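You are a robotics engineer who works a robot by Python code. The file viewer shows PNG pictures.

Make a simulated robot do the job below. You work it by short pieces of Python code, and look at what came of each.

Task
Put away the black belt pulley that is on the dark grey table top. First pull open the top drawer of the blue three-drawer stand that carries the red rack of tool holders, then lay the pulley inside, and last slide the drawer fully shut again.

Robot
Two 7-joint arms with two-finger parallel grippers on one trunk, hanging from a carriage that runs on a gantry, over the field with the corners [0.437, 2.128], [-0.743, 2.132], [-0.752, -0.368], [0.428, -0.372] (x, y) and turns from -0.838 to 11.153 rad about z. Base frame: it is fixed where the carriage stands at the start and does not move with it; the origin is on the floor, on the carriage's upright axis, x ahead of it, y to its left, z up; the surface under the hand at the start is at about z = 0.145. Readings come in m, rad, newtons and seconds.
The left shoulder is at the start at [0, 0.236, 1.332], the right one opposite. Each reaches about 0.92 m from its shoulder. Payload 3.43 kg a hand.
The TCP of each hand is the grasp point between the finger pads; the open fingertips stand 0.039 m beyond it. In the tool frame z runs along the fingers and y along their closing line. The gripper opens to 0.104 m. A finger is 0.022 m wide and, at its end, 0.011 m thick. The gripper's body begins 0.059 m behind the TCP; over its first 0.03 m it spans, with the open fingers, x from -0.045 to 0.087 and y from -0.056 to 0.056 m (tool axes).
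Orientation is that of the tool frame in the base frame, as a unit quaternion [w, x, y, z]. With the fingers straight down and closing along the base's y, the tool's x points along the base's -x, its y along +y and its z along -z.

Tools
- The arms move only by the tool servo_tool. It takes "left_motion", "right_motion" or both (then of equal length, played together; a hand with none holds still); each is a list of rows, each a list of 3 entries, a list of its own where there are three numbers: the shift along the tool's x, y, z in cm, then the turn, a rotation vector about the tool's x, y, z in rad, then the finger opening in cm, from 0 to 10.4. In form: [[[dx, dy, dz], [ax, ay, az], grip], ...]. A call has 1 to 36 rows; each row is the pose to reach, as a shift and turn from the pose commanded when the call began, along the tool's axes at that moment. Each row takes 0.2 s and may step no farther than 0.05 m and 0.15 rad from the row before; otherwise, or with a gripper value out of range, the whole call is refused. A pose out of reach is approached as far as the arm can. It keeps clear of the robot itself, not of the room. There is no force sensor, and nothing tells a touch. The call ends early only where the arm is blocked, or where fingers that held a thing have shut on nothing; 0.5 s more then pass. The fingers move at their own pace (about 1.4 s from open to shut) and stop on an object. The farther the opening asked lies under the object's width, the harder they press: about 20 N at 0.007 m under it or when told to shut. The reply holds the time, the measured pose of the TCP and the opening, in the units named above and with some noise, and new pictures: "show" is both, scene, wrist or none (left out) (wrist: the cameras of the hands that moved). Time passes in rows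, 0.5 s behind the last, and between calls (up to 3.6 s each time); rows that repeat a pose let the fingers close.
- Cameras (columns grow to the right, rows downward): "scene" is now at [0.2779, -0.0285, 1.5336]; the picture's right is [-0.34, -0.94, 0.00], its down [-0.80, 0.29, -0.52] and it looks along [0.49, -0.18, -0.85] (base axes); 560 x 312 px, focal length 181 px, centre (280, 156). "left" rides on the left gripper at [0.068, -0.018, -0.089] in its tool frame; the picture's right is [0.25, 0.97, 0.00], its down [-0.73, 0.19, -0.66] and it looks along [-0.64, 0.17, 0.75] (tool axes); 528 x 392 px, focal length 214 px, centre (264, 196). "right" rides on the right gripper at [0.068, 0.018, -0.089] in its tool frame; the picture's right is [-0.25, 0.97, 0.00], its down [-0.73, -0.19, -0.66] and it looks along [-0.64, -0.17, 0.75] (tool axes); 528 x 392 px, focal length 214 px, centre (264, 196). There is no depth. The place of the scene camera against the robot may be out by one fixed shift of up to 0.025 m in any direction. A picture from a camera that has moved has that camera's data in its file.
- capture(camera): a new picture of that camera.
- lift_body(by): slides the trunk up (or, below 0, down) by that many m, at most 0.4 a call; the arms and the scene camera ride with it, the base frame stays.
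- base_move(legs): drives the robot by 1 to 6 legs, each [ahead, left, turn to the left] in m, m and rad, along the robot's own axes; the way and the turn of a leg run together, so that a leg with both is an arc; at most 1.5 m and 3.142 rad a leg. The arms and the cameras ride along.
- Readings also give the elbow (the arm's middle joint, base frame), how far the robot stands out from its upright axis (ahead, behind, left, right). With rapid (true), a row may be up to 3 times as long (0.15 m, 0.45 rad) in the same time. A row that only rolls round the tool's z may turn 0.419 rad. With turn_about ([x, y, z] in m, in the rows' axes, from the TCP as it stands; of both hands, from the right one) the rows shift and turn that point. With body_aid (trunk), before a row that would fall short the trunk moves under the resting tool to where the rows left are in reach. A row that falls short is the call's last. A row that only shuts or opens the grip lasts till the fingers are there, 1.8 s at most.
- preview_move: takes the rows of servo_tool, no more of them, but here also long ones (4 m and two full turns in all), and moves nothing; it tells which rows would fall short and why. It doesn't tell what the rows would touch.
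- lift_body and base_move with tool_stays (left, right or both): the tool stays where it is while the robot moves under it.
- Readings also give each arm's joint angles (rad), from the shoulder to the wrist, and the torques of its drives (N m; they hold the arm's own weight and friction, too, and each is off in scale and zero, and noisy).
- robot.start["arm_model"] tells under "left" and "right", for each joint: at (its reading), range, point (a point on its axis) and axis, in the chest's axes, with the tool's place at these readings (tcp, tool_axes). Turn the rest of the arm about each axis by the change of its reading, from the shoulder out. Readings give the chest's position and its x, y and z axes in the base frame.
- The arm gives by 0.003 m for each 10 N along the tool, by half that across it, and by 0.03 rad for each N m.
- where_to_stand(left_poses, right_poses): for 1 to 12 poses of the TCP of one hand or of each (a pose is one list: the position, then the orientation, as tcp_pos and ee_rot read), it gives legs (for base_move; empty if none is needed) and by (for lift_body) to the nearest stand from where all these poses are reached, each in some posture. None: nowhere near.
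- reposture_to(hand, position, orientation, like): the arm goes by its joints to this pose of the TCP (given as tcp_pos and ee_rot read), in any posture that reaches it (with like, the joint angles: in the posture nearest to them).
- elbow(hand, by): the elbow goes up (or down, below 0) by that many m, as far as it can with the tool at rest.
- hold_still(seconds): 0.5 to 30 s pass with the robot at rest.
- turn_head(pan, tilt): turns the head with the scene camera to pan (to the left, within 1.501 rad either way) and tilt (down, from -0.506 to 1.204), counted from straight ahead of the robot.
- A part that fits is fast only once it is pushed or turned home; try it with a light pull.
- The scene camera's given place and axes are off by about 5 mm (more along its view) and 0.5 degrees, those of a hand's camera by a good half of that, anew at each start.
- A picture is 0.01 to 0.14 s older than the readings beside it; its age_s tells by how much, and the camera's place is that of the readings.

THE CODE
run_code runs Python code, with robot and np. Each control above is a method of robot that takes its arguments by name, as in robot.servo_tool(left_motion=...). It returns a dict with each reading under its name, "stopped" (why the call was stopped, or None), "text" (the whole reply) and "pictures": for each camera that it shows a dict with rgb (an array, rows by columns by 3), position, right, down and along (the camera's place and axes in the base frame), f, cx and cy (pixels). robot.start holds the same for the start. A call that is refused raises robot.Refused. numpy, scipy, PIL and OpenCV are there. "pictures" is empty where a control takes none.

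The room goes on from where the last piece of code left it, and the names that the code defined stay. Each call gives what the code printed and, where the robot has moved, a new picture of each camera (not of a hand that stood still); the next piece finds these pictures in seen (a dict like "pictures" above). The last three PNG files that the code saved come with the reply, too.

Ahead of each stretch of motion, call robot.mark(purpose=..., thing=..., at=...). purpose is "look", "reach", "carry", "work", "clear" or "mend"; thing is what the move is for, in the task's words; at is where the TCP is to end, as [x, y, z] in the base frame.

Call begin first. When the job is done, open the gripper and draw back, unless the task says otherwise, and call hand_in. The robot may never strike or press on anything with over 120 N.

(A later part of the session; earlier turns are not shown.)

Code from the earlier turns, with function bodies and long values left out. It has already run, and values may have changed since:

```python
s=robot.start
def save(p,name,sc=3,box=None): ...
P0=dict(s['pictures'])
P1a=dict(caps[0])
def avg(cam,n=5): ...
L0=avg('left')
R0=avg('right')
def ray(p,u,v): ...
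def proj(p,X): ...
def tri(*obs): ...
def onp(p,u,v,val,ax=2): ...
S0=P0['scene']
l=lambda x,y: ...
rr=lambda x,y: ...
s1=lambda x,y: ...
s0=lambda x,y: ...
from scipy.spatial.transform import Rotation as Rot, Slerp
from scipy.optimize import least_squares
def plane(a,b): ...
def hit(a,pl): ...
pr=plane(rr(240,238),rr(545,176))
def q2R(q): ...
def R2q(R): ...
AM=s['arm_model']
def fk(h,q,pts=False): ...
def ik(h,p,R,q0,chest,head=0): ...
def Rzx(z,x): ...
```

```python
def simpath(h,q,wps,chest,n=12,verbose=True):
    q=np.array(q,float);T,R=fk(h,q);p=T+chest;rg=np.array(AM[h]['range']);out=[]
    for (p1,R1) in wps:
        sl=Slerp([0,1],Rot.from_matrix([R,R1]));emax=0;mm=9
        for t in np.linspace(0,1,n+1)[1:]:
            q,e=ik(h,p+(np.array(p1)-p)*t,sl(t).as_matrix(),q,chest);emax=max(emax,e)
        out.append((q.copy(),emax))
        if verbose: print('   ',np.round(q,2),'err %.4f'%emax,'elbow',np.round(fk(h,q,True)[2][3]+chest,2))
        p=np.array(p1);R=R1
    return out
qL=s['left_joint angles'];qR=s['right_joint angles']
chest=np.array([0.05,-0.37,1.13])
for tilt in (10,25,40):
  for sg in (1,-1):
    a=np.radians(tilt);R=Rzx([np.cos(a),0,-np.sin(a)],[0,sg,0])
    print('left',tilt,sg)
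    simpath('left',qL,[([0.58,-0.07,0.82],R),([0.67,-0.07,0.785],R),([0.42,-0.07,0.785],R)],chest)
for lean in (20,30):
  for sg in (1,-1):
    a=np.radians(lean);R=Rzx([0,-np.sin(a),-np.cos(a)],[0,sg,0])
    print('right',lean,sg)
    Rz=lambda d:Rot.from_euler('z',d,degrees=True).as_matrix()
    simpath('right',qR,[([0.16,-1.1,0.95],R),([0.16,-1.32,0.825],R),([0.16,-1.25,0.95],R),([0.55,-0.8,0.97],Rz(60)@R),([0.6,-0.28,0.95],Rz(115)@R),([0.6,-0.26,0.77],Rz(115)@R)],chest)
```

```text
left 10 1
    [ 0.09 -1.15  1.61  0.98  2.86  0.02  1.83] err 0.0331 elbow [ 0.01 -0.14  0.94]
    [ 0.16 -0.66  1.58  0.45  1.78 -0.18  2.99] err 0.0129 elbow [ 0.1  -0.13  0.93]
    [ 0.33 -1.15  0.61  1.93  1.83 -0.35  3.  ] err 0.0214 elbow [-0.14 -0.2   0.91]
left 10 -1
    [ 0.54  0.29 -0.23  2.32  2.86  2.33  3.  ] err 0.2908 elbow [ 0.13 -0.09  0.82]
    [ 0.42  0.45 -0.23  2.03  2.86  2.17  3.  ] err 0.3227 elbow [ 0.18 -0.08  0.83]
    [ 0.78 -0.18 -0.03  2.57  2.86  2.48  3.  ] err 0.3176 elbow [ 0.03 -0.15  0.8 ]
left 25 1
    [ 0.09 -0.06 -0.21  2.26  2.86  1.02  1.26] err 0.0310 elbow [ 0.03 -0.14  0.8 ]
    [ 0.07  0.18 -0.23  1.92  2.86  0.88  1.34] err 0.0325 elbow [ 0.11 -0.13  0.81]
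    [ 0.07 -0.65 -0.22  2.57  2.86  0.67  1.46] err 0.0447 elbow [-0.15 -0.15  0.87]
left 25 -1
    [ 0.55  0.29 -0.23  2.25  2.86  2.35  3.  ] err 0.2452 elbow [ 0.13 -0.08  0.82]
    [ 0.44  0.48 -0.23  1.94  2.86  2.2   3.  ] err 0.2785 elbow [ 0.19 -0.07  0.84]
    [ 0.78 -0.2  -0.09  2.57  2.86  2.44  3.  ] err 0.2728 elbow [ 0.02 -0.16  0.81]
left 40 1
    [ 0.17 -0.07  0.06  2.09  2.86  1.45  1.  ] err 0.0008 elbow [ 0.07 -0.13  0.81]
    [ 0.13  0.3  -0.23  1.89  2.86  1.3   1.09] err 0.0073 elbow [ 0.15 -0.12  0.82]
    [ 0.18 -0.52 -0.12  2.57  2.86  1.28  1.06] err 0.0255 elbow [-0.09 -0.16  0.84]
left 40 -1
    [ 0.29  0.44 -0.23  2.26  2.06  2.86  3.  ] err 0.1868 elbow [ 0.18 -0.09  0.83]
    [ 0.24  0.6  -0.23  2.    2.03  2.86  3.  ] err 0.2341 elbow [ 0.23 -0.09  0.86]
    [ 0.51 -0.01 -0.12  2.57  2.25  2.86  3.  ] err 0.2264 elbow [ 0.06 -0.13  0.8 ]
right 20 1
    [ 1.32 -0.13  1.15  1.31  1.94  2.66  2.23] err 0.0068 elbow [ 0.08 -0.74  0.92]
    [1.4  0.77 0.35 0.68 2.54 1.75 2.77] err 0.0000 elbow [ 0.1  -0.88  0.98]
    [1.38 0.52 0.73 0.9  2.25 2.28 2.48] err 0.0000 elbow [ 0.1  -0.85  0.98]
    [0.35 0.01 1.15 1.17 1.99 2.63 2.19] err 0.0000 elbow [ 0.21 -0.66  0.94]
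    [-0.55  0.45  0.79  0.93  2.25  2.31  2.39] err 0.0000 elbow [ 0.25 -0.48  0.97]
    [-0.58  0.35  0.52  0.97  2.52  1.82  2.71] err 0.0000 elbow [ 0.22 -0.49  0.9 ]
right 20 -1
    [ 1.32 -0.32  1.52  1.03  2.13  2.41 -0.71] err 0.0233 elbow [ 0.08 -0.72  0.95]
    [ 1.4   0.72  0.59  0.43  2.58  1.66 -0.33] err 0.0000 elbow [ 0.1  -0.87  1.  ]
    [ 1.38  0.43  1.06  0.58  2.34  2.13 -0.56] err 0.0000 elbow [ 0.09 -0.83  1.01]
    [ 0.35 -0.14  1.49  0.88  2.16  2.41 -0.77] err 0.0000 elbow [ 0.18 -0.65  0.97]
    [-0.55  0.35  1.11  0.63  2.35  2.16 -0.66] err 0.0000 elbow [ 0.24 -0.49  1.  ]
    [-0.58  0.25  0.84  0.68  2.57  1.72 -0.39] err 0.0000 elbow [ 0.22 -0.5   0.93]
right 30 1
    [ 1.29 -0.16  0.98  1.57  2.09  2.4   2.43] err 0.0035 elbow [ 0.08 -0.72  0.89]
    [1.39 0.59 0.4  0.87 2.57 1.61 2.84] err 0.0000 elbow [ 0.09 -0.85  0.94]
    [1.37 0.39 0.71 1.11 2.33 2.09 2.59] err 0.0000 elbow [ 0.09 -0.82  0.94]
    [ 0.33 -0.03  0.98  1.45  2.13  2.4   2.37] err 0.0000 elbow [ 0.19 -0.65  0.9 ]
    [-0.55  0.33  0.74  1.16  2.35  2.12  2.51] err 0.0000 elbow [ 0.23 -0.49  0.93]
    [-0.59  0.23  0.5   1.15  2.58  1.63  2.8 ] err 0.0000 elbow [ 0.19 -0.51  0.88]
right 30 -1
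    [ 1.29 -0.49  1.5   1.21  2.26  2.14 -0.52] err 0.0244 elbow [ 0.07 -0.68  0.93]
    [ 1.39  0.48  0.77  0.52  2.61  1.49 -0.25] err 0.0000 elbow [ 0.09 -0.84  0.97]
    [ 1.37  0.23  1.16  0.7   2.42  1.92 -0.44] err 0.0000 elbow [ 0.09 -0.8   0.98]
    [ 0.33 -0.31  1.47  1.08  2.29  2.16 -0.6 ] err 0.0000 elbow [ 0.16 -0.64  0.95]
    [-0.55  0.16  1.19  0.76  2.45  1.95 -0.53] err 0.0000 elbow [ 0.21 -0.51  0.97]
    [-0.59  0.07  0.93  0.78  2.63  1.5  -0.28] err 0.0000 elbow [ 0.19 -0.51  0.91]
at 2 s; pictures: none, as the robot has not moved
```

```python
def Rhandle(tilt,yaw,sg=1):
    a=np.radians(tilt);R=Rzx([np.cos(a),0,-np.sin(a)],[0,sg,0])
    return R@Rot.from_euler('y',yaw*sg,degrees=True).as_matrix()
for chest in (np.array([0.03,-0.37,1.2]),np.array([0.0,0.0,1.18])):
  for tilt in (25,35):
    for yaw in (-20,0,20):
        R=Rhandle(tilt,yaw)
        print('left',chest,tilt,yaw,R[:,2])
        simpath('left',qL,[([0.58,-0.07,0.83],R),([0.67,-0.07,0.785],R),([0.42,-0.07,0.785],R)],chest,n=8)
```

```text
left [ 0.03 -0.37  1.2 ] 25 -20 [ 0.8517 -0.342  -0.3971]
    [ 0.02 -0.   -0.23  2.13  2.86  1.03  1.27] err 0.1281 elbow [ 0.03 -0.13  0.87]
    [ 0.    0.22 -0.23  1.71  2.86  0.71  1.46] err 0.1328 elbow [ 0.1  -0.13  0.88]
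    [-0.06 -0.49 -0.45  2.44  2.86  0.39  1.67] err 0.1325 elbow [-0.16 -0.12  0.93]
left [ 0.03 -0.37  1.2 ] 25 0 [ 0.9063  0.     -0.4226]
    [ 0.07 -0.05 -0.21  2.07  2.86  0.81  1.38] err 0.0363 elbow [ 0.02 -0.14  0.87]
    [ 0.06  0.22 -0.23  1.68  2.86  0.63  1.49] err 0.0368 elbow [ 0.1  -0.13  0.88]
    [ 0.06 -0.46 -0.45  2.44  2.86  0.47  1.57] err 0.0443 elbow [-0.15 -0.15  0.93]
left [ 0.03 -0.37  1.2 ] 25 20 [ 0.8517  0.342  -0.3971]
    [-0.03 -0.49  0.67  1.52  2.31  0.77  1.9 ] err 0.0000 elbow [ 0.02 -0.13  0.91]
    [-0.02 -0.12  0.53  1.16  2.24  0.66  2.06] err 0.0000 elbow [ 0.11 -0.14  0.91]
    [-0.04 -0.94  0.51  1.91  2.12  0.6   2.24] err 0.0000 elbow [-0.13 -0.13  0.94]
left [ 0.03 -0.37  1.2 ] 35 -20 [ 0.7698 -0.342  -0.539 ]
    [ 0.12  0.15 -0.23  2.11  2.86  1.51  0.95] err 0.1078 elbow [ 0.08 -0.13  0.88]
    [ 0.06  0.33 -0.23  1.74  2.86  1.21  1.14] err 0.1203 elbow [ 0.14 -0.13  0.89]
    [ 0.03 -0.43 -0.23  2.44  2.86  1.12  1.22] err 0.1266 elbow [-0.11 -0.14  0.9 ]
left [ 0.03 -0.37  1.2 ] 35 0 [ 0.8192  0.     -0.5736]
    [ 0.11  0.03 -0.21  2.09  2.86  1.14  1.18] err 0.0226 elbow [ 0.04 -0.13  0.87]
    [ 0.08  0.28 -0.23  1.69  2.86  0.94  1.3 ] err 0.0280 elbow [ 0.12 -0.13  0.89]
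    [ 0.09 -0.49 -0.23  2.4   2.86  0.86  1.33] err 0.0396 elbow [-0.12 -0.15  0.91]
left [ 0.03 -0.37  1.2 ] 35 20 [ 0.7698  0.342  -0.539 ]
    [-0.02 -0.46  0.74  1.49  2.38  1.02  1.64] err 0.0000 elbow [ 0.04 -0.13  0.91]
    [-0.02 -0.09  0.59  1.12  2.36  0.88  1.77] err 0.0000 elbow [ 0.13 -0.14  0.92]
    [-0.04 -0.95  0.61  1.91  2.31  0.82  1.87] err 0.0000 elbow [-0.12 -0.13  0.94]
left [0.   0.   1.18] 25 -20 [ 0.8517 -0.342  -0.3971]
    [-0.53 -0.11  0.53  1.32  2.72  0.7   1.81] err 0.0000 elbow [0.07 0.19 0.89]
    [-0.45  0.18  0.56  0.78  2.86  0.42  1.81] err 0.0006 elbow [0.15 0.16 0.93]
    [-0.78 -0.62  0.68  1.56  2.29  0.69  2.3 ] err 0.0000 elbow [-0.03  0.27  0.89]
left [0.   0.   1.18] 25 0 [ 0.9063  0.     -0.4226]
    [-0.67 -0.02  0.57  1.17  2.05  1.03  2.22] err 0.0000 elbow [0.09 0.16 0.9 ]
    [-0.57  0.36  0.35  0.81  2.03  0.78  2.41] err 0.0000 elbow [0.16 0.13 0.93]
    [-0.94 -0.39  0.56  1.5   1.8   1.24  2.4 ] err 0.0000 elbow [0.   0.23 0.88]
left [0.   0.   1.18] 25 20 [ 0.8517  0.342  -0.3971]
    [-0.76  0.2   0.55  0.87  1.63  1.43  2.34] err 0.0000 elbow [0.12 0.12 0.93]
    [-0.66  0.73  0.17  0.45  1.6   1.18  2.67] err 0.0000 elbow [0.2  0.08 0.99]
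    [-1.01 -0.19  0.6   1.21  1.47  1.72  2.34] err 0.0000 elbow [0.04 0.18 0.89]
left [0.   0.   1.18] 35 -20 [ 0.7698 -0.342  -0.539 ]
    [-0.51 -0.06  0.55  1.31  2.78  0.95  1.68] err 0.0000 elbow [0.09 0.19 0.89]
    [-0.45  0.57 -0.23  1.32  2.86  0.77  1.68] err 0.0080 elbow [0.16 0.16 0.9 ]
    [-0.74 -0.11 -0.2   2.1   2.51  0.99  1.96] err 0.0021 elbow [-0.02  0.26  0.85]
left [0.   0.   1.18] 35 0 [ 0.8192  0.     -0.5736]
    [-0.65  0.03  0.6   1.15  2.19  1.21  2.  ] err 0.0000 elbow [0.1  0.16 0.91]
    [-0.55  0.4   0.38  0.79  2.25  0.94  2.14] err 0.0000 elbow [0.17 0.13 0.94]
    [-0.9  -0.38  0.62  1.51  1.98  1.36  2.19] err 0.0000 elbow [0.01 0.22 0.88]
left [0.   0.   1.18] 35 20 [ 0.7698  0.342  -0.539 ]
    [-0.74  0.24  0.59  0.85  1.76  1.54  2.13] err 0.0000 elbow [0.14 0.11 0.94]
    [-0.64  0.77  0.19  0.44  1.79  1.24  2.43] err 0.0000 elbow [0.21 0.08 1.  ]
    [-0.98 -0.18  0.65  1.21  1.6   1.8   2.15] err 0.0000 elbow [0.04 0.17 0.89]
at 2 s; pictures: none, as the robot has not moved
```

```python
robot.mark(purpose="reach",thing="top drawer of the blue three-drawer stand",at=[0.548,-0.338,0.90])
r=robot.base_move(legs=[[0.04,-0.366,0.0]])
print(r['text'])
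P2=avg('scene')
r=robot.lift_body(by=-0.18)
print(r['text'])
P3=avg('scene');L1=avg('left');R1=avg('right')
save(P2,'a.png',3);save(P3,'b.png',3)
```

```text
t: 4.3
left_tcp_pos: [0.5498, -0.3298, 1.0813]
left_ee_rot: [0.0, -0.002, 1.0, 0.0]
left_grip_width: 0.104
left_joint angles: [-0.384, 0.215, 0.993, 0.853, 1.847, 2.861, 2.232]
left_joint torques: [0.19, 17.79, 16.51, 9.14, -0.14, 0.38, 0.06]
left_elbow: [0.2229, -0.2004, 1.1511]
right_tcp_pos: [0.3525, -0.617, 1.0725]
right_ee_rot: [0.001, -0.002, 1.0, 0.0]
right_grip_width: 0.1042
right_joint angles: [0.068, -1.161, 1.655, 1.567, 1.847, 2.861, 1.78]
right_joint torques: [0.37, 3.23, 19.04, 12.92, -0.1, -0.07, -0.01]
right_elbow: [0.0047, -0.5899, 1.1443]
trunk travel left (down, up): [-0.345, 0.295]
robot x, y, heading: [0.0406, -0.3632, 0.005]
stands out: [0.572, 0.222, 0.328, 0.323]
chest position: [0.0399, -0.3596, 1.3324]
chest axes: [[1.0, 0.0028, 0.0], [-0.0028, 1.0, -0.0001], [0.0, 0.0001, 1.0]]
head pan, tilt: [-1.351, 0.798]
t: 7.1
left_tcp_pos: [0.5494, -0.3298, 0.901]
left_ee_rot: [0.0, -0.002, 1.0, 0.0]
left_grip_width: 0.104
left_joint angles: [-0.386, 0.222, 0.953, 0.89, 1.827, 2.88, 2.213]
left_joint torques: [0.7, 16.69, 15.77, 9.04, 0.0, 0.3, 0.11]
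left_elbow: [0.2232, -0.2, 0.9714]
right_tcp_pos: [0.3528, -0.6172, 0.8934]
right_ee_rot: [0.001, -0.002, 1.0, 0.0]
right_grip_width: 0.1042
right_joint angles: [0.068, -1.134, 1.618, 1.581, 1.827, 2.88, 1.761]
right_joint torques: [0.5, 3.63, 18.51, 13.25, -0.03, -0.14, 0.02]
right_elbow: [0.0047, -0.5958, 0.9648]
trunk travel left (down, up): [-0.165, 0.475]
robot x, y, heading: [0.0407, -0.3637, 0.005]
stands out: [0.572, 0.22, 0.328, 0.323]
chest position: [0.0402, -0.3614, 1.1561]
chest axes: [[1.0, 0.0029, 0.0], [-0.0029, 1.0, 0.0], [0.0, 0.0, 1.0]]
head pan, tilt: [-1.351, 0.798]
at 7 s; pictures: scene, right, left, a.png, b.png
```

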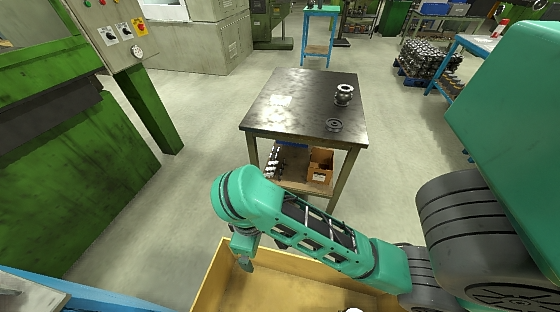

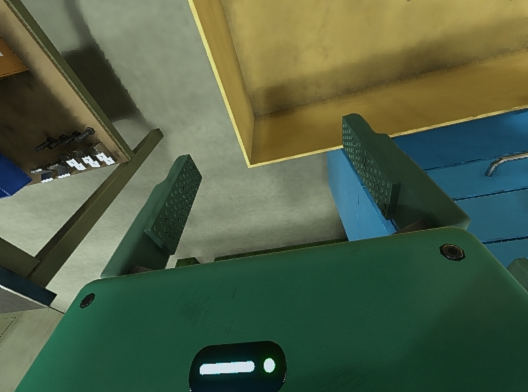

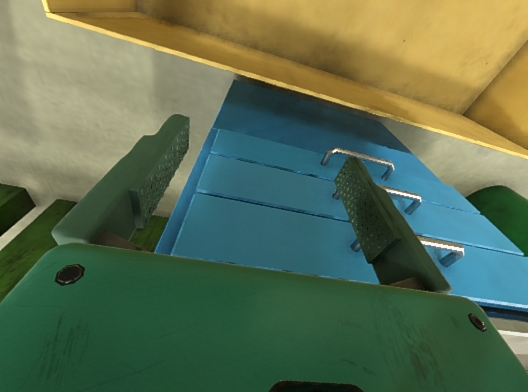

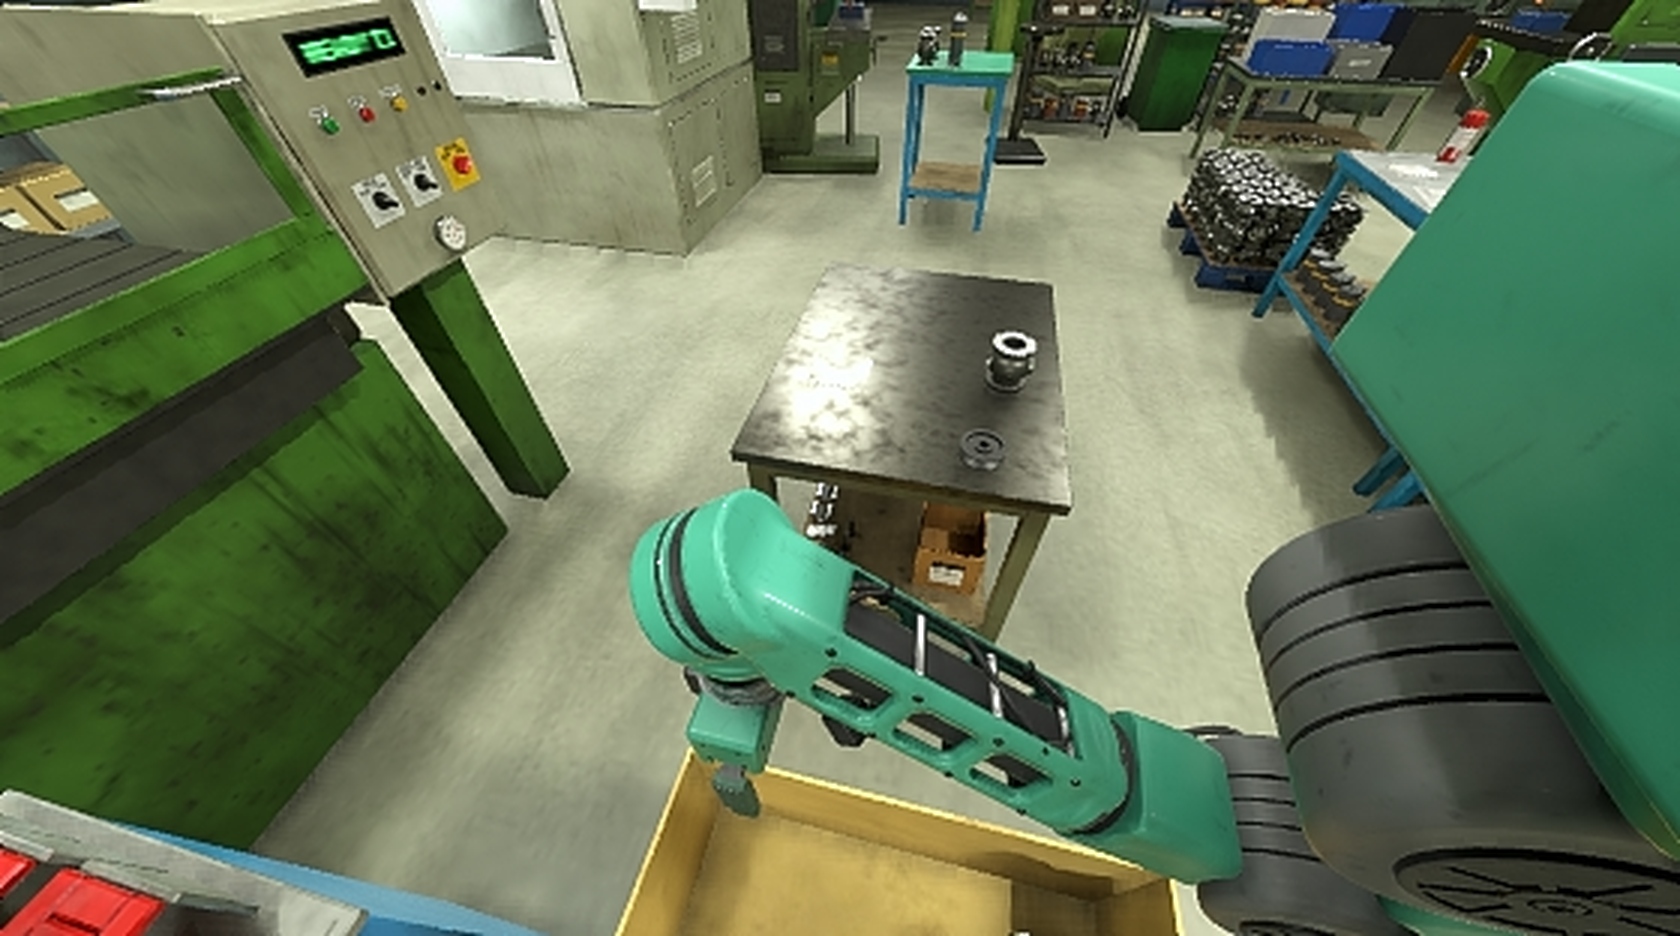

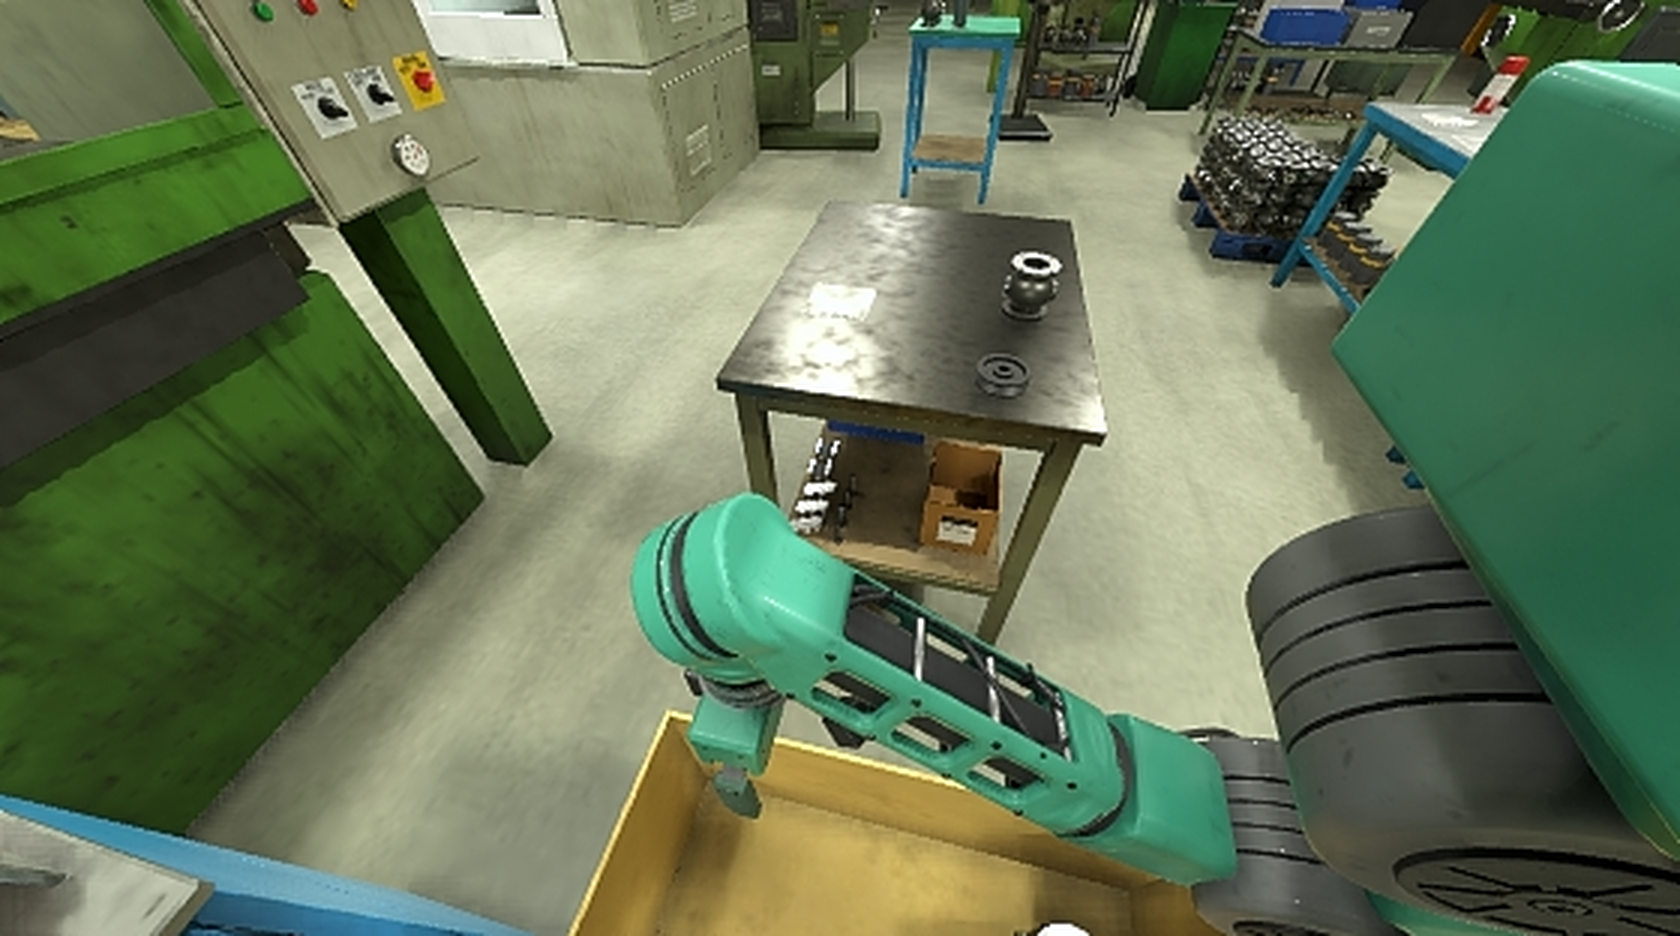

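```python
last=r
save(L1,'a.png',8,(310,135,480,280))
save(P3,'b.png',20,(315,105,375,155))
save(P2,'c.png',20,(305,130,365,180))
```

```text
at 7 s; pictures: a.png, b.png, c.png
```

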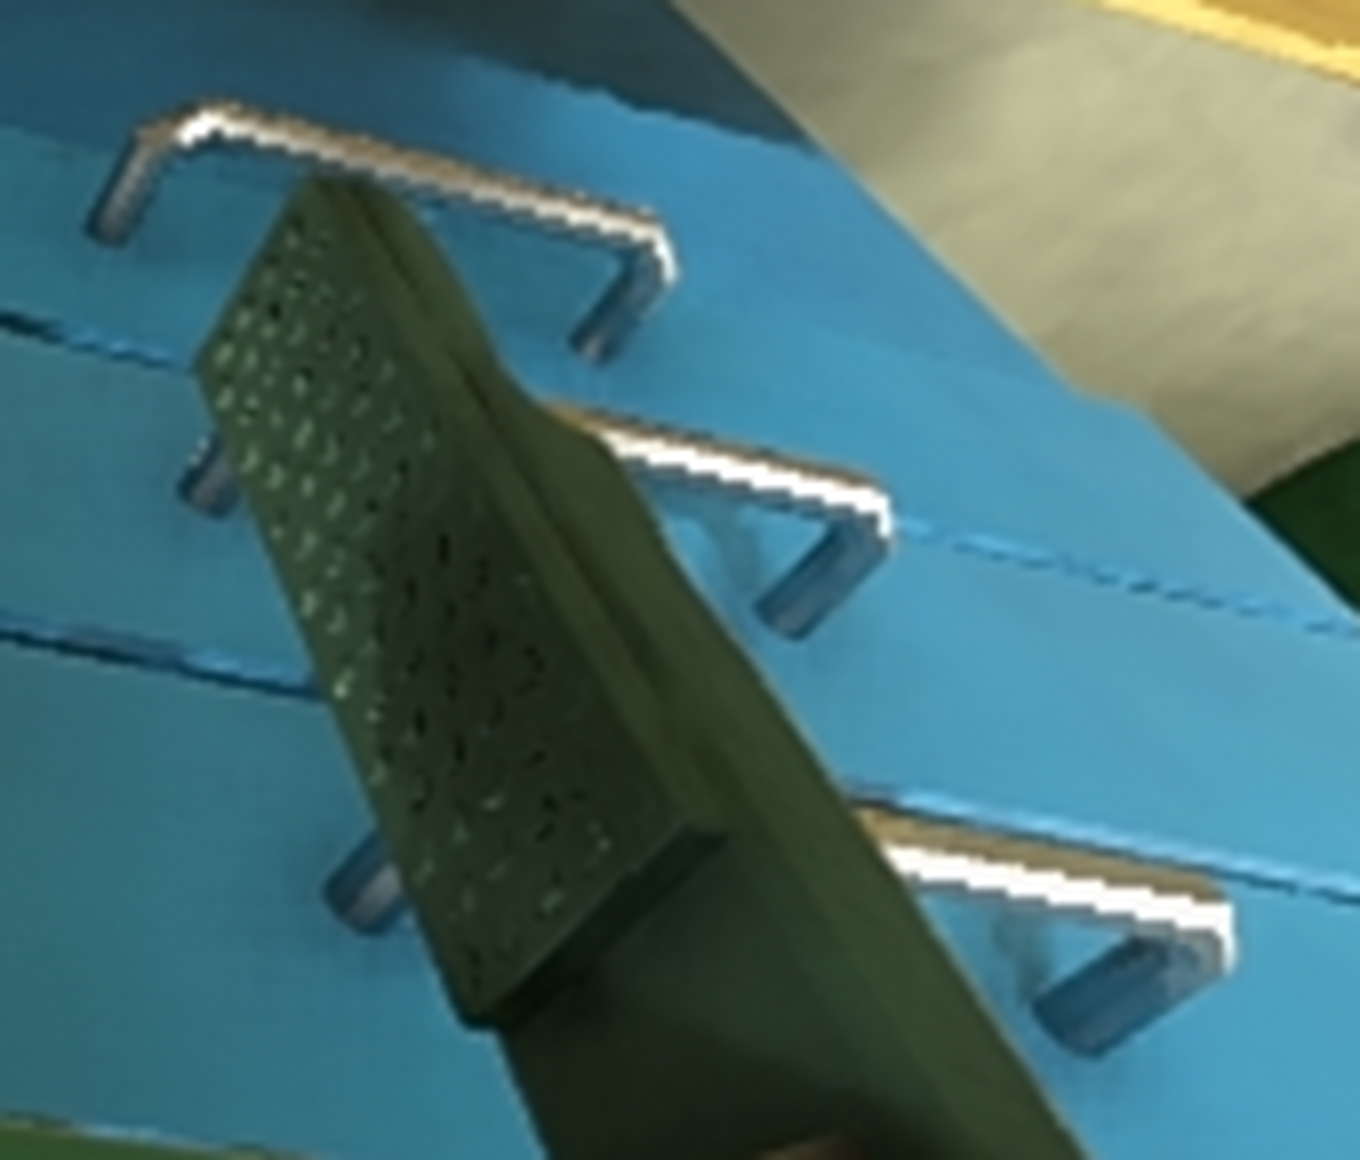

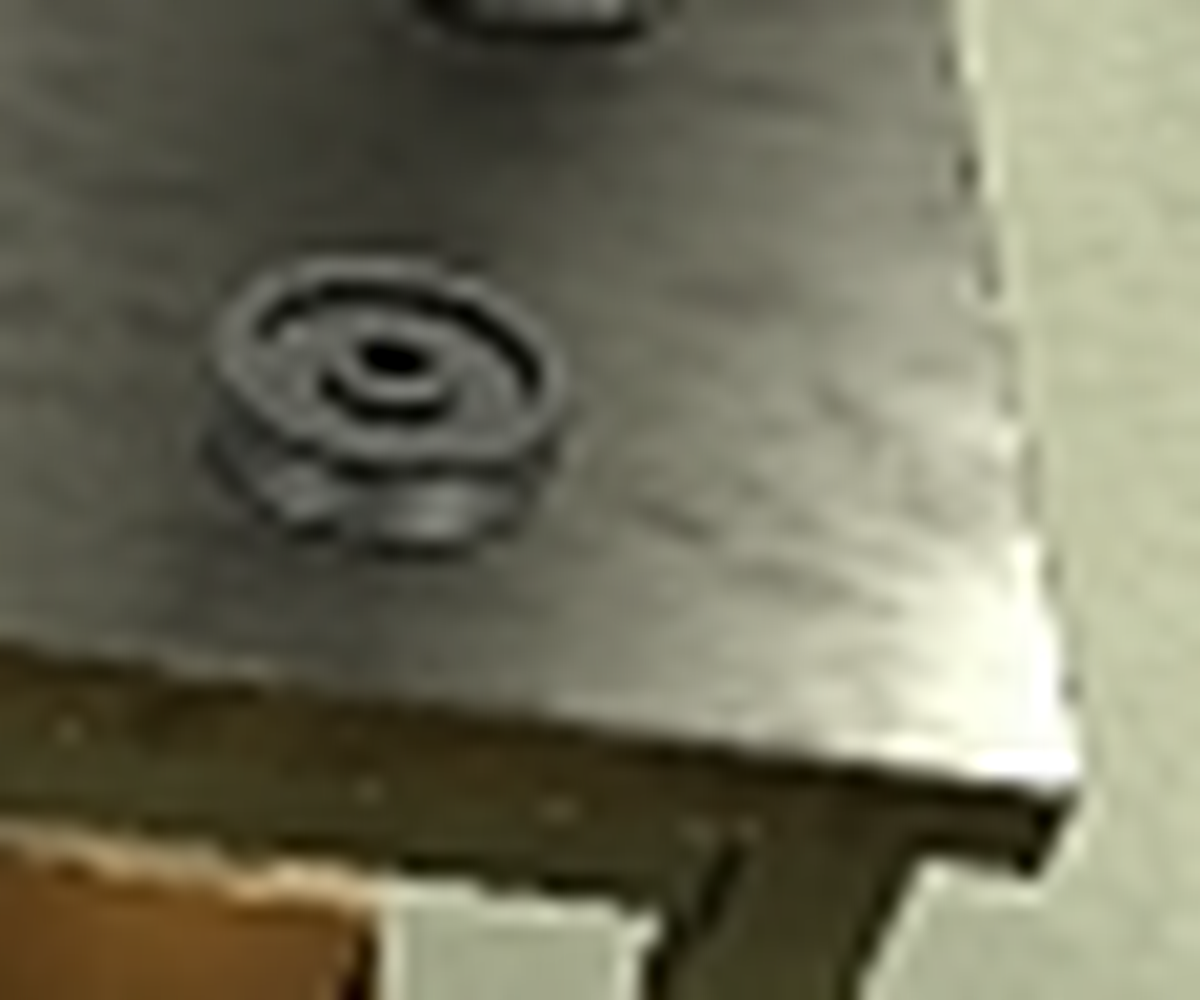

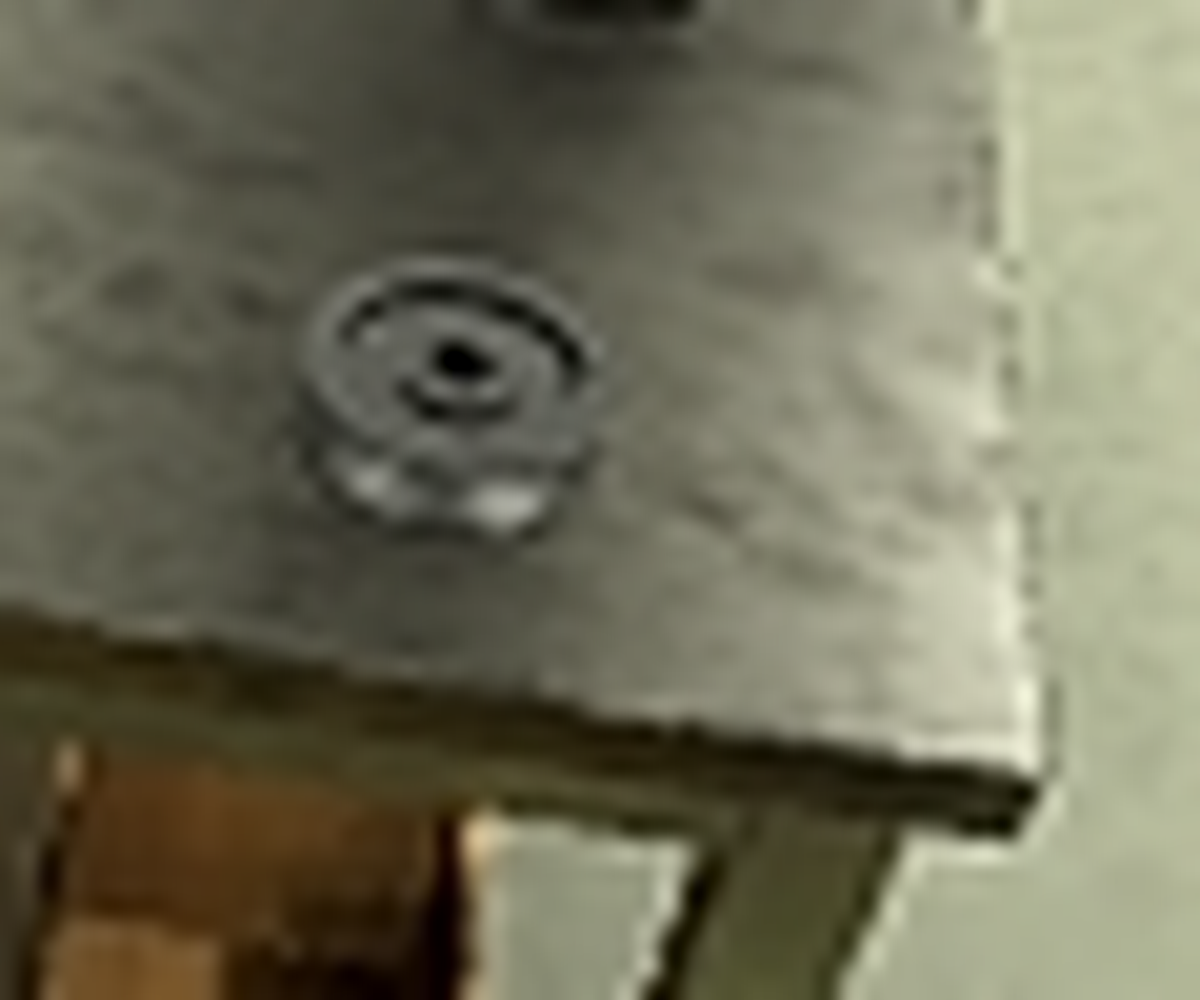

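```python
l1=lambda x,y:(L1,310+x/8,135+y/8)
p3=lambda x,y:(P3,315+x/20,105+y/20)
p2=lambda x,y:(P2,305+x/20,130+y/20)
print('top left foot',tri(l(808,1055),l1(1075,1018)))
print('mid left foot',tri(l(868,735),l1(785,612)))
print('bot left foot',tri(l(917,508),l1(593,342)))
print('top right foot',tri(rr(425,980),l1(362,900)))
print('mid right foot',tri(rr(303,625),l1(208,490)))
print('bot right foot',tri(rr(205,358),l1(108,225)))
print('top left bend',tri(l(775,862),l1(1195,905)))
print('bot left bend',tri(l(885,328),l1(645,230)))
print('bot right bend',tri(l(285,182),l1(215,120),rr(240,240)))
pl=plane(l1(880,848),l1(1195,905))
print('top bar',hit(l(285,760),pl),hit(l(775,862),pl))
print('bore',tri(p3(393,358),p2(460,360),(P1a,245+78.8,60+54.2)))
print('corner',tri(p3(1080,785),p2(1045,775),(P1a,245+101.5,60+68)))
B=tri(p3(393,358),p2(460,360),(P1a,245+78.8,60+54.2))[0]
for a in [p3(212,345),p3(570,385),p3(380,255),p3(410,465),p2(305,350),p2(610,385),p2(450,255)]:
    X=onp(*a,B[2]);print(X,np.linalg.norm(X-B))
```

```text
top left foot (array([0.7057, 0.0126, 0.799 ]), [array([ 0.3, -0.7]), array([-0.4,  0.9])])
mid left foot (array([0.7053, 0.0121, 0.6837]), [array([ 0.2, -0.6]), array([-0.3,  0.7])])
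bot left foot (array([0.7058, 0.013 , 0.5674]), [array([ 0.1, -0.5]), array([-0.3,  0.6])])
top right foot (array([ 0.6967, -0.1549,  0.8038]), [array([0.2, 0.5]), array([ 0. , -0.9])])
mid right foot (array([ 0.6976, -0.1535,  0.6893]), [array([0.3, 0.5]), array([-0.1, -0.9])])
bot right foot (array([ 0.6964, -0.1541,  0.5776]), [array([0.4, 0.4]), array([-0.2, -0.8])])
top left bend (array([0.6673, 0.0013, 0.8005]), [array([ 0.4, -1. ]), array([-0.6,  1.3])])
bot left bend (array([ 0.6636, -0.0021,  0.5735]), [array([ 0.1, -0.3]), array([-0.2,  0.3])])
bot right bend (array([ 0.6649, -0.1381,  0.5701]), [array([-0.3, -1.1]), array([-1.4,  0.2]), array([1.2, 0.3])])
top bar [ 0.6811 -0.0814  0.7843] [0.6785 0.0006 0.7863]
bore (array([ 0.1595, -1.2809,  0.823 ]), [array([-0.2,  0.4]), array([ 0., -0.]), array([ 0.1, -0.2])])
corner (array([-0.0011, -1.1625,  0.8115]), [array([-0.3,  0.2]), array([-0.1,  0.1]), array([ 0.3, -0.2])])
[ 0.2048 -1.2798  0.823 ] 0.045265338848602385
[ 0.1137 -1.2824  0.823 ] 0.04580525467793946
[ 0.1627 -1.3318  0.823 ] 0.05103337088274041
[ 0.1536 -1.2386  0.823 ] 0.042707141801520944
[ 0.2044 -1.2748  0.823 ] 0.04526565988505386
[ 0.1163 -1.2795  0.823 ] 0.043258509818831725
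[ 0.1644 -1.3272  0.823 ] 0.046607822321276915
at 7 s; pictures: none, as the robot has not moved
```

```python
from scipy.interpolate import PchipInterpolator, CubicSpline
from scipy.spatial.transform import RotationSpline
def pose(h): return np.array(last[h+'_tcp_pos']),q2R(last[h+'_ee_rot'])
def mkrows(h,wps,vmax=0.042,wmax=0.13,g0=None,n=None,ease=True):
    """wps: list of (pos,R,grip_cm); smooth path from the present pose"""
    p0,R0_=pose(h)
    if g0 is None: g0=min(10.4,last[h+'_grip_width']*100)
    Ps=np.array([p0]+[w[0] for w in wps],float);Rs=Rot.from_matrix([R0_]+[w[1] for w in wps]);G=[g0]+[w[2] for w in wps]
    d=np.maximum(np.linalg.norm(np.diff(Ps,axis=0),axis=1)/vmax,(Rs[:-1].inv()*Rs[1:]).magnitude()/wmax)+1e-6
    t=np.r_[0,np.cumsum(d)]
    fp=PchipInterpolator(t,Ps,axis=0);fr=Slerp(t,Rs)
    tt=np.linspace(0,t[-1],600);PP=fp(tt);RR=fr(tt)
    c=np.r_[0,np.cumsum(np.maximum(np.linalg.norm(np.diff(PP,axis=0),axis=1)/vmax,(RR[:-1].inv()*RR[1:]).magnitude()/wmax)+1e-9)]
    N=n or int(np.ceil(c[-1]+(1.4 if ease else 0)))
    w=np.ones(N)
    if ease and N>=4: w[0]=0.55;w[-2]=0.75;w[-1]=0.35
    elif ease and N==3: w[0]=0.6;w[-1]=0.5
    ts=np.clip(np.interp(np.cumsum(w)/w.sum()*c[-1],c,tt),0,t[-1])
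    rows=[]
    for x in ts:
        rows.append([(R0_.T@(fp(x)-p0)*100).round(3).tolist(),Rot.from_matrix(R0_.T@fr(x).as_matrix()).as_rotvec().round(4).tolist(),round(float(np.interp(x,t,G)),2)])
    return rows
def go(h,rows,**k):
    global last
    last=robot.servo_tool(**{h+'_motion':rows},**k)
    print('stopped:',last['stopped'])
    for key in ('t',h+'_tcp_pos',h+'_ee_rot',h+'_grip_width',h+'_joint angles',h+'_joint torques',h+'_elbow','chest position'): print(' ',key,last[key])
    return last
chest=np.array(last['chest position'])
bar=np.array([0.665,-0.07,0.80])
for tilt,yaw in((15,20),(20,20),(25,20),(20,15)):
    R=Rhandle(tilt,yaw);g=bar-0.021*R[:,2]
    print(tilt,yaw)
    simpath('left',last['left_joint angles'],[(g-0.07*R[:,2],R),(g,R),(g-[0.25,0,0],R)],chest)
RH=Rhandle(20,20);g=bar-0.021*RH[:,2]
rows=mkrows('left',[(g-0.07*RH[:,2],RH,4.0)])
print(len(rows));print(robot.preview_move(left_motion=rows)['text'])
```

```text
15 20
    [-0.14 -0.52  0.61  1.62  2.04  0.73  2.23] err 0.0000 elbow [ 0.01 -0.12  0.86]
    [-0.06 -0.3   0.57  1.4   2.11  0.63  2.22] err 0.0000 elbow [ 0.07 -0.13  0.86]
    [-0.15 -1.05  0.4   2.15  1.76  0.62  2.63] err 0.0000 elbow [-0.17 -0.09  0.92]
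20 20
    [-0.14 -0.51  0.66  1.62  2.16  0.84  2.03] err 0.0000 elbow [ 0.02 -0.12  0.86]
    [-0.06 -0.29  0.61  1.39  2.22  0.73  2.03] err 0.0000 elbow [ 0.08 -0.13  0.86]
    [-0.15 -1.08  0.46  2.15  1.95  0.68  2.38] err 0.0000 elbow [-0.16 -0.09  0.93]
25 20
    [-0.13 -0.5   0.71  1.61  2.22  0.97  1.86] err 0.0000 elbow [ 0.03 -0.12  0.86]
    [-0.06 -0.28  0.65  1.39  2.29  0.85  1.87] err 0.0000 elbow [ 0.09 -0.13  0.86]
    [-0.14 -1.1   0.52  2.16  2.1   0.77  2.17] err 0.0000 elbow [-0.16 -0.1   0.93]
20 15
    [-0.07 -0.54  0.64  1.67  2.38  0.75  1.87] err 0.0000 elbow [ 0.01 -0.12  0.86]
    [-0.01 -0.31  0.6   1.43  2.44  0.66  1.86] err 0.0000 elbow [ 0.07 -0.13  0.86]
    [-0.03 -1.09  0.43  2.19  2.24  0.49  2.19] err 0.0000 elbow [-0.17 -0.12  0.93]
15
every row is in reach
at 7 s; pictures: scene
```

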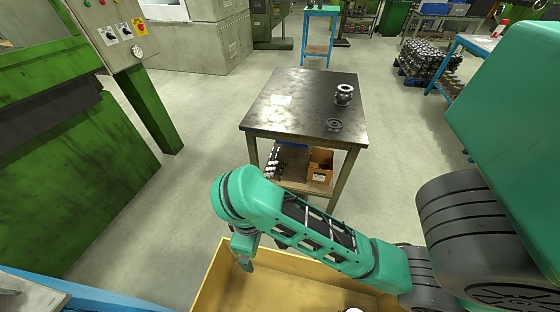

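```python
pre=g-0.07*RH[:,2]
robot.mark(purpose="reach",thing="handle of the top drawer",at=pre.tolist())
last=robot.turn_head(pan=0.3,tilt=1.0)
P4=avg('scene')
go('left',mkrows('left',[(pre,RH,4.0)]))
L2=avg('left');P5=avg('scene')
save(L2,'a.png',3);save(P5,'b.png',3)
print(proj(L2,bar),proj(P5,bar))
```

```text
stopped: None
  t 13.0
  left_tcp_pos [0.5838, -0.1032, 0.8286]
  left_ee_rot [0.298, 0.5, 0.641, 0.501]
  left_grip_width 0.039
  left_joint angles [-0.147, -0.475, 0.597, 1.66, 2.154, 0.862, 2.012]
  left_joint torques [0.61, 6.92, 13.35, 11.13, -0.42, -0.65, -0.05]
  left_elbow [0.0229, -0.123, 0.8545]
  chest position [0.0401, -0.3614, 1.1561]
[265.8736 117.1345] [240.4822 145.8604]
at 13 s; pictures: scene, left, a.png, b.png
```

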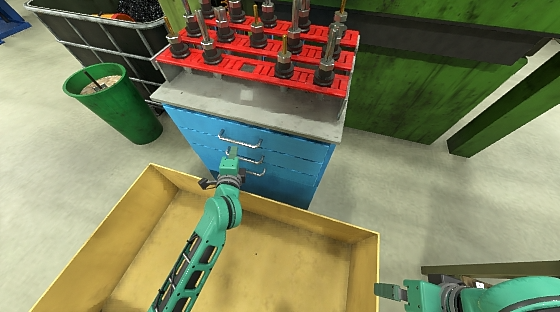

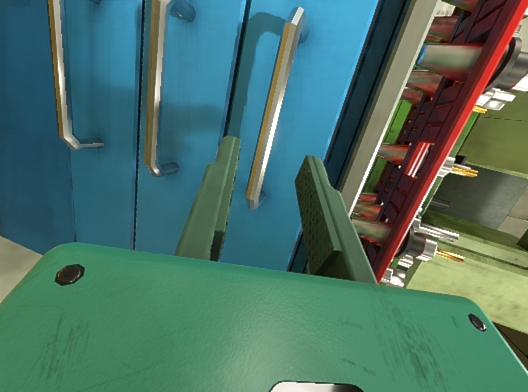

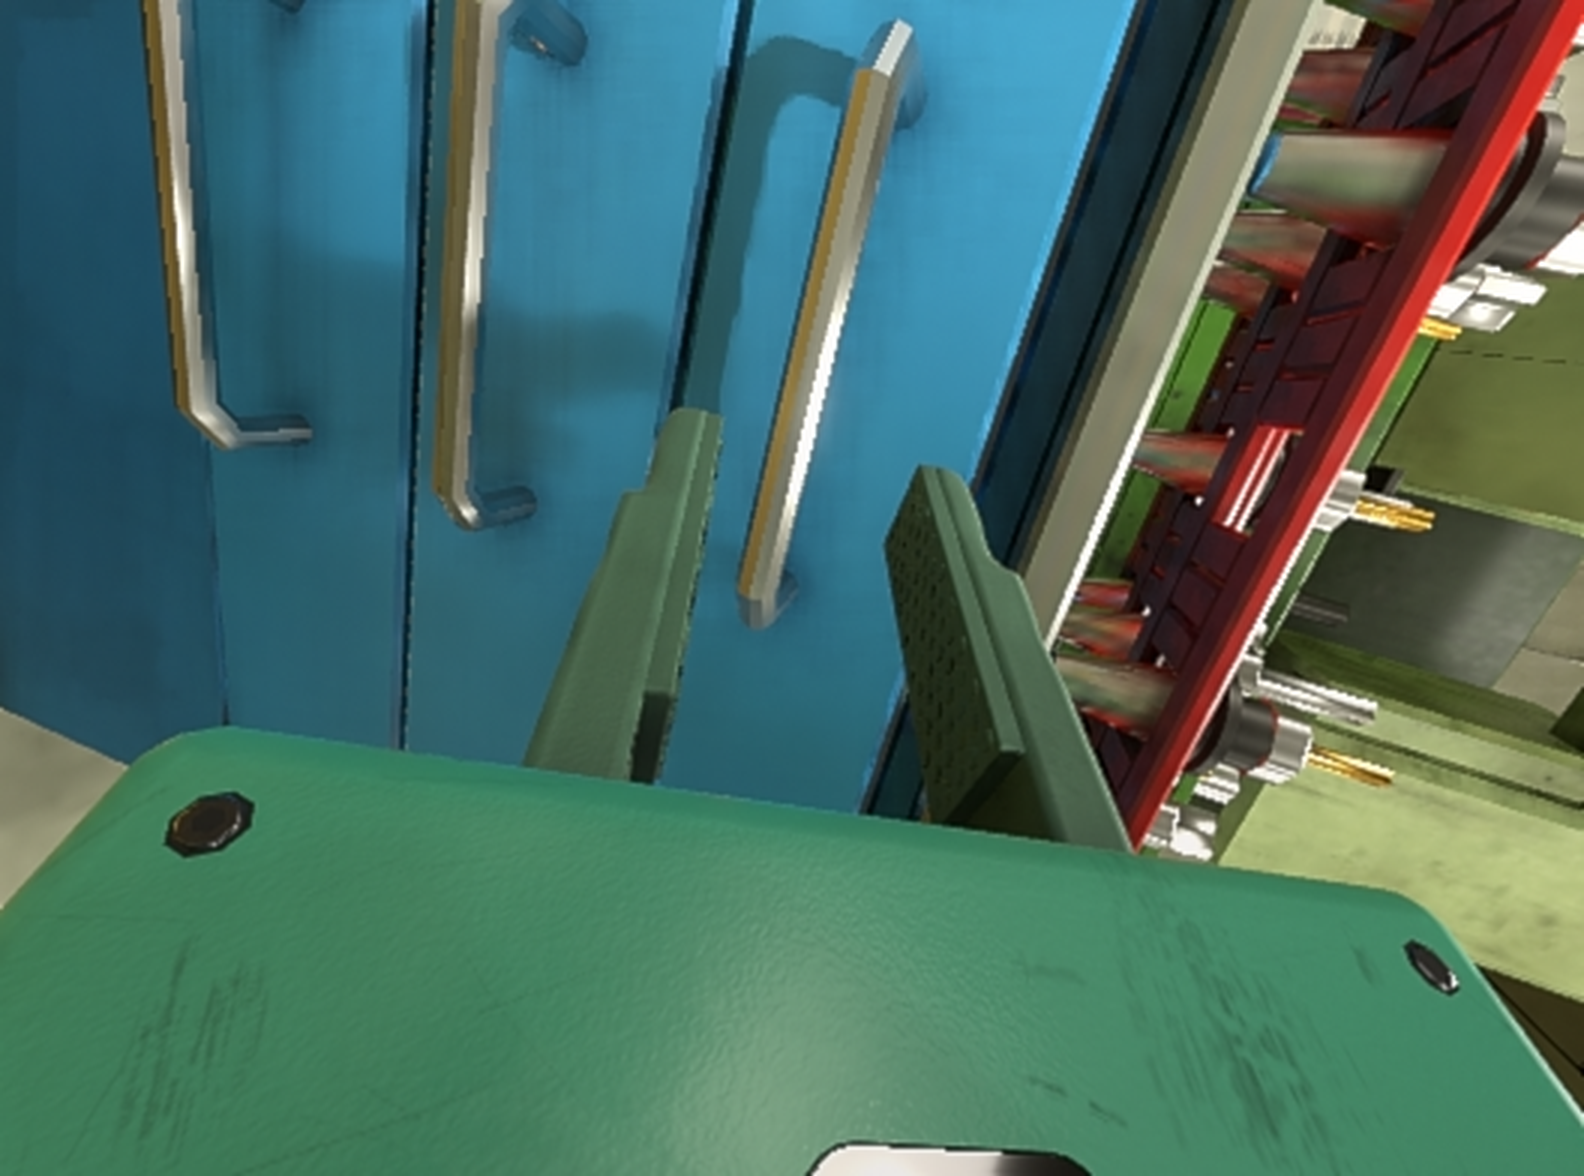

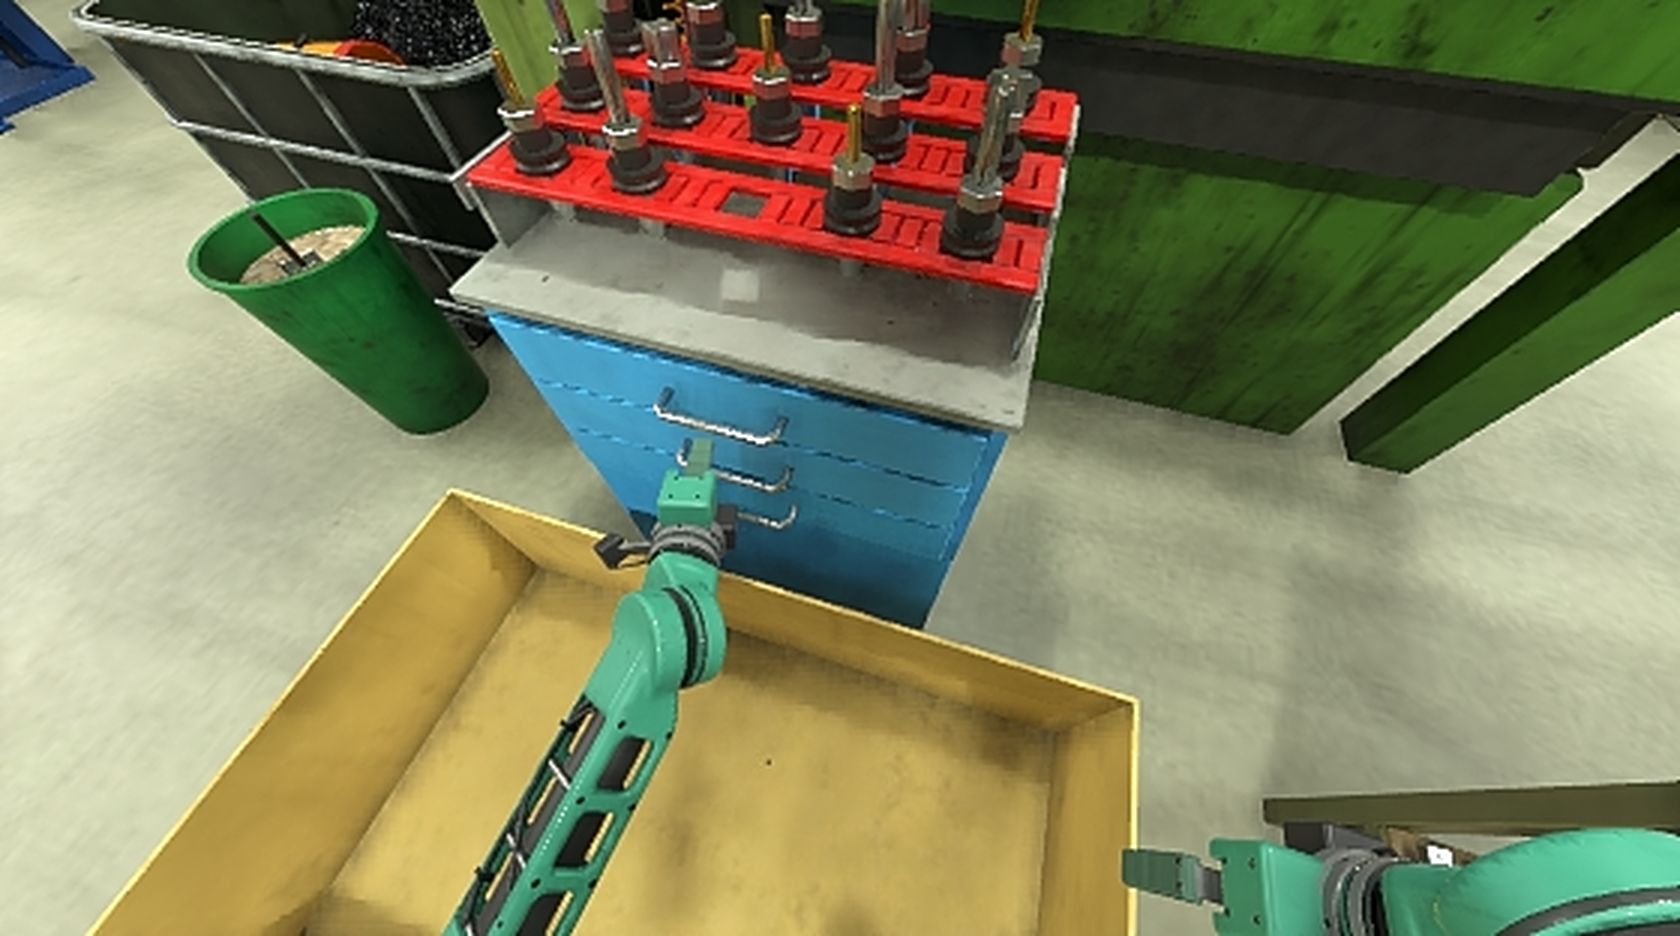

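```python
l2=lambda x,y:(L2,x/3,y/3)
print('top left bend',tri(l(775,862),l1(1195,905),l2(878,74)))
print('top left foot',tri(l(808,1055),l1(1075,1018),l2(905,102)))
print('mid left foot',tri(l(868,735),l1(785,612),l2(568,45)))
print('top right foot',tri(l1(362,900),l2(783,585)))
print('mid right foot',tri(l1(208,490),l2(525,503)))
print('bot right foot',tri(l1(108,225),l2(303,430)))
print('bot right bend',tri(l(285,182),l1(215,120),l2(197,402)))
pl=plane(l2(878,74),l2(760,598))
print('top bar',hit(l(285,760),pl),hit(l(775,862),pl),hit(l1(880,848),pl),hit(l1(1195,905),pl))
# direction of the stand's front from the scene camera
for z in (0.89,0.9):
    print(onp(P5,449/3,290/3,z),onp(P5,1024/3,426/3,z))
p,R=pose('left')
for c in ([0.011,-0.0195,0.039],[0.011,0.0195,0.039],[-0.011,0.0195,0.039]): print(c,proj(L2,p+R@c)*3,proj(P5,p+R@c)*3)
print(tri(l1(362,900),(P5,783/3,420/3)))
```

```text
top left bend (array([ 0.6667, -0.0005,  0.8024]), [array([-0.7, -1. ]), array([-0.4,  1.9]), array([-0.9, -3.7])])
top left foot (array([0.7041, 0.009 , 0.8026]), [array([-1.5, -0.7]), array([-0. ,  2.1]), array([-1.2, -5.6])])
mid left foot (array([0.7042, 0.0082, 0.6881]), [array([-1.4, -0.5]), array([-0.5,  1.5]), array([-2.3, -6.1])])
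top right foot (array([ 0.7005, -0.152 ,  0.8041]), [array([0.5, 1. ]), array([-1.3,  0.3])])
mid right foot (array([ 0.6995, -0.1526,  0.6927]), [array([0.3, 1.2]), array([-1.9,  0.5])])
bot right foot (array([ 0.6996, -0.1526,  0.581 ]), [array([0.1, 1.4]), array([-2.9,  0.5])])
bot right bend (array([ 0.6636, -0.1381,  0.577 ]), [array([-1. , -0.8]), array([-0.3,  1.3]), array([-2. , -2.3])])
top bar [ 0.6686 -0.0766  0.8043] [0.668  0.0011 0.8034] [ 0.6591 -0.0779  0.8065] [ 0.6597 -0.0094  0.8054]
[0.7221 0.324  0.89  ] [ 0.7217 -0.4189  0.89  ]
[0.7136 0.31   0.9   ] [ 0.7132 -0.4171  0.9   ]
[0.011, -0.0195, 0.039] [714.7614 380.8201] [709.4412 476.165 ]
[0.011, 0.0195, 0.039] [893.9946 424.9474] [707.9752 450.4119]
[-0.011, 0.0195, 0.039] [861.233  507.6981] [727.0555 451.2429]
(array([ 0.7297, -0.1267,  0.7781]), [array([-0.2,  0.2]), array([-0.1,  0.1])])
at 13 s; pictures: none, as the robot has not moved
```

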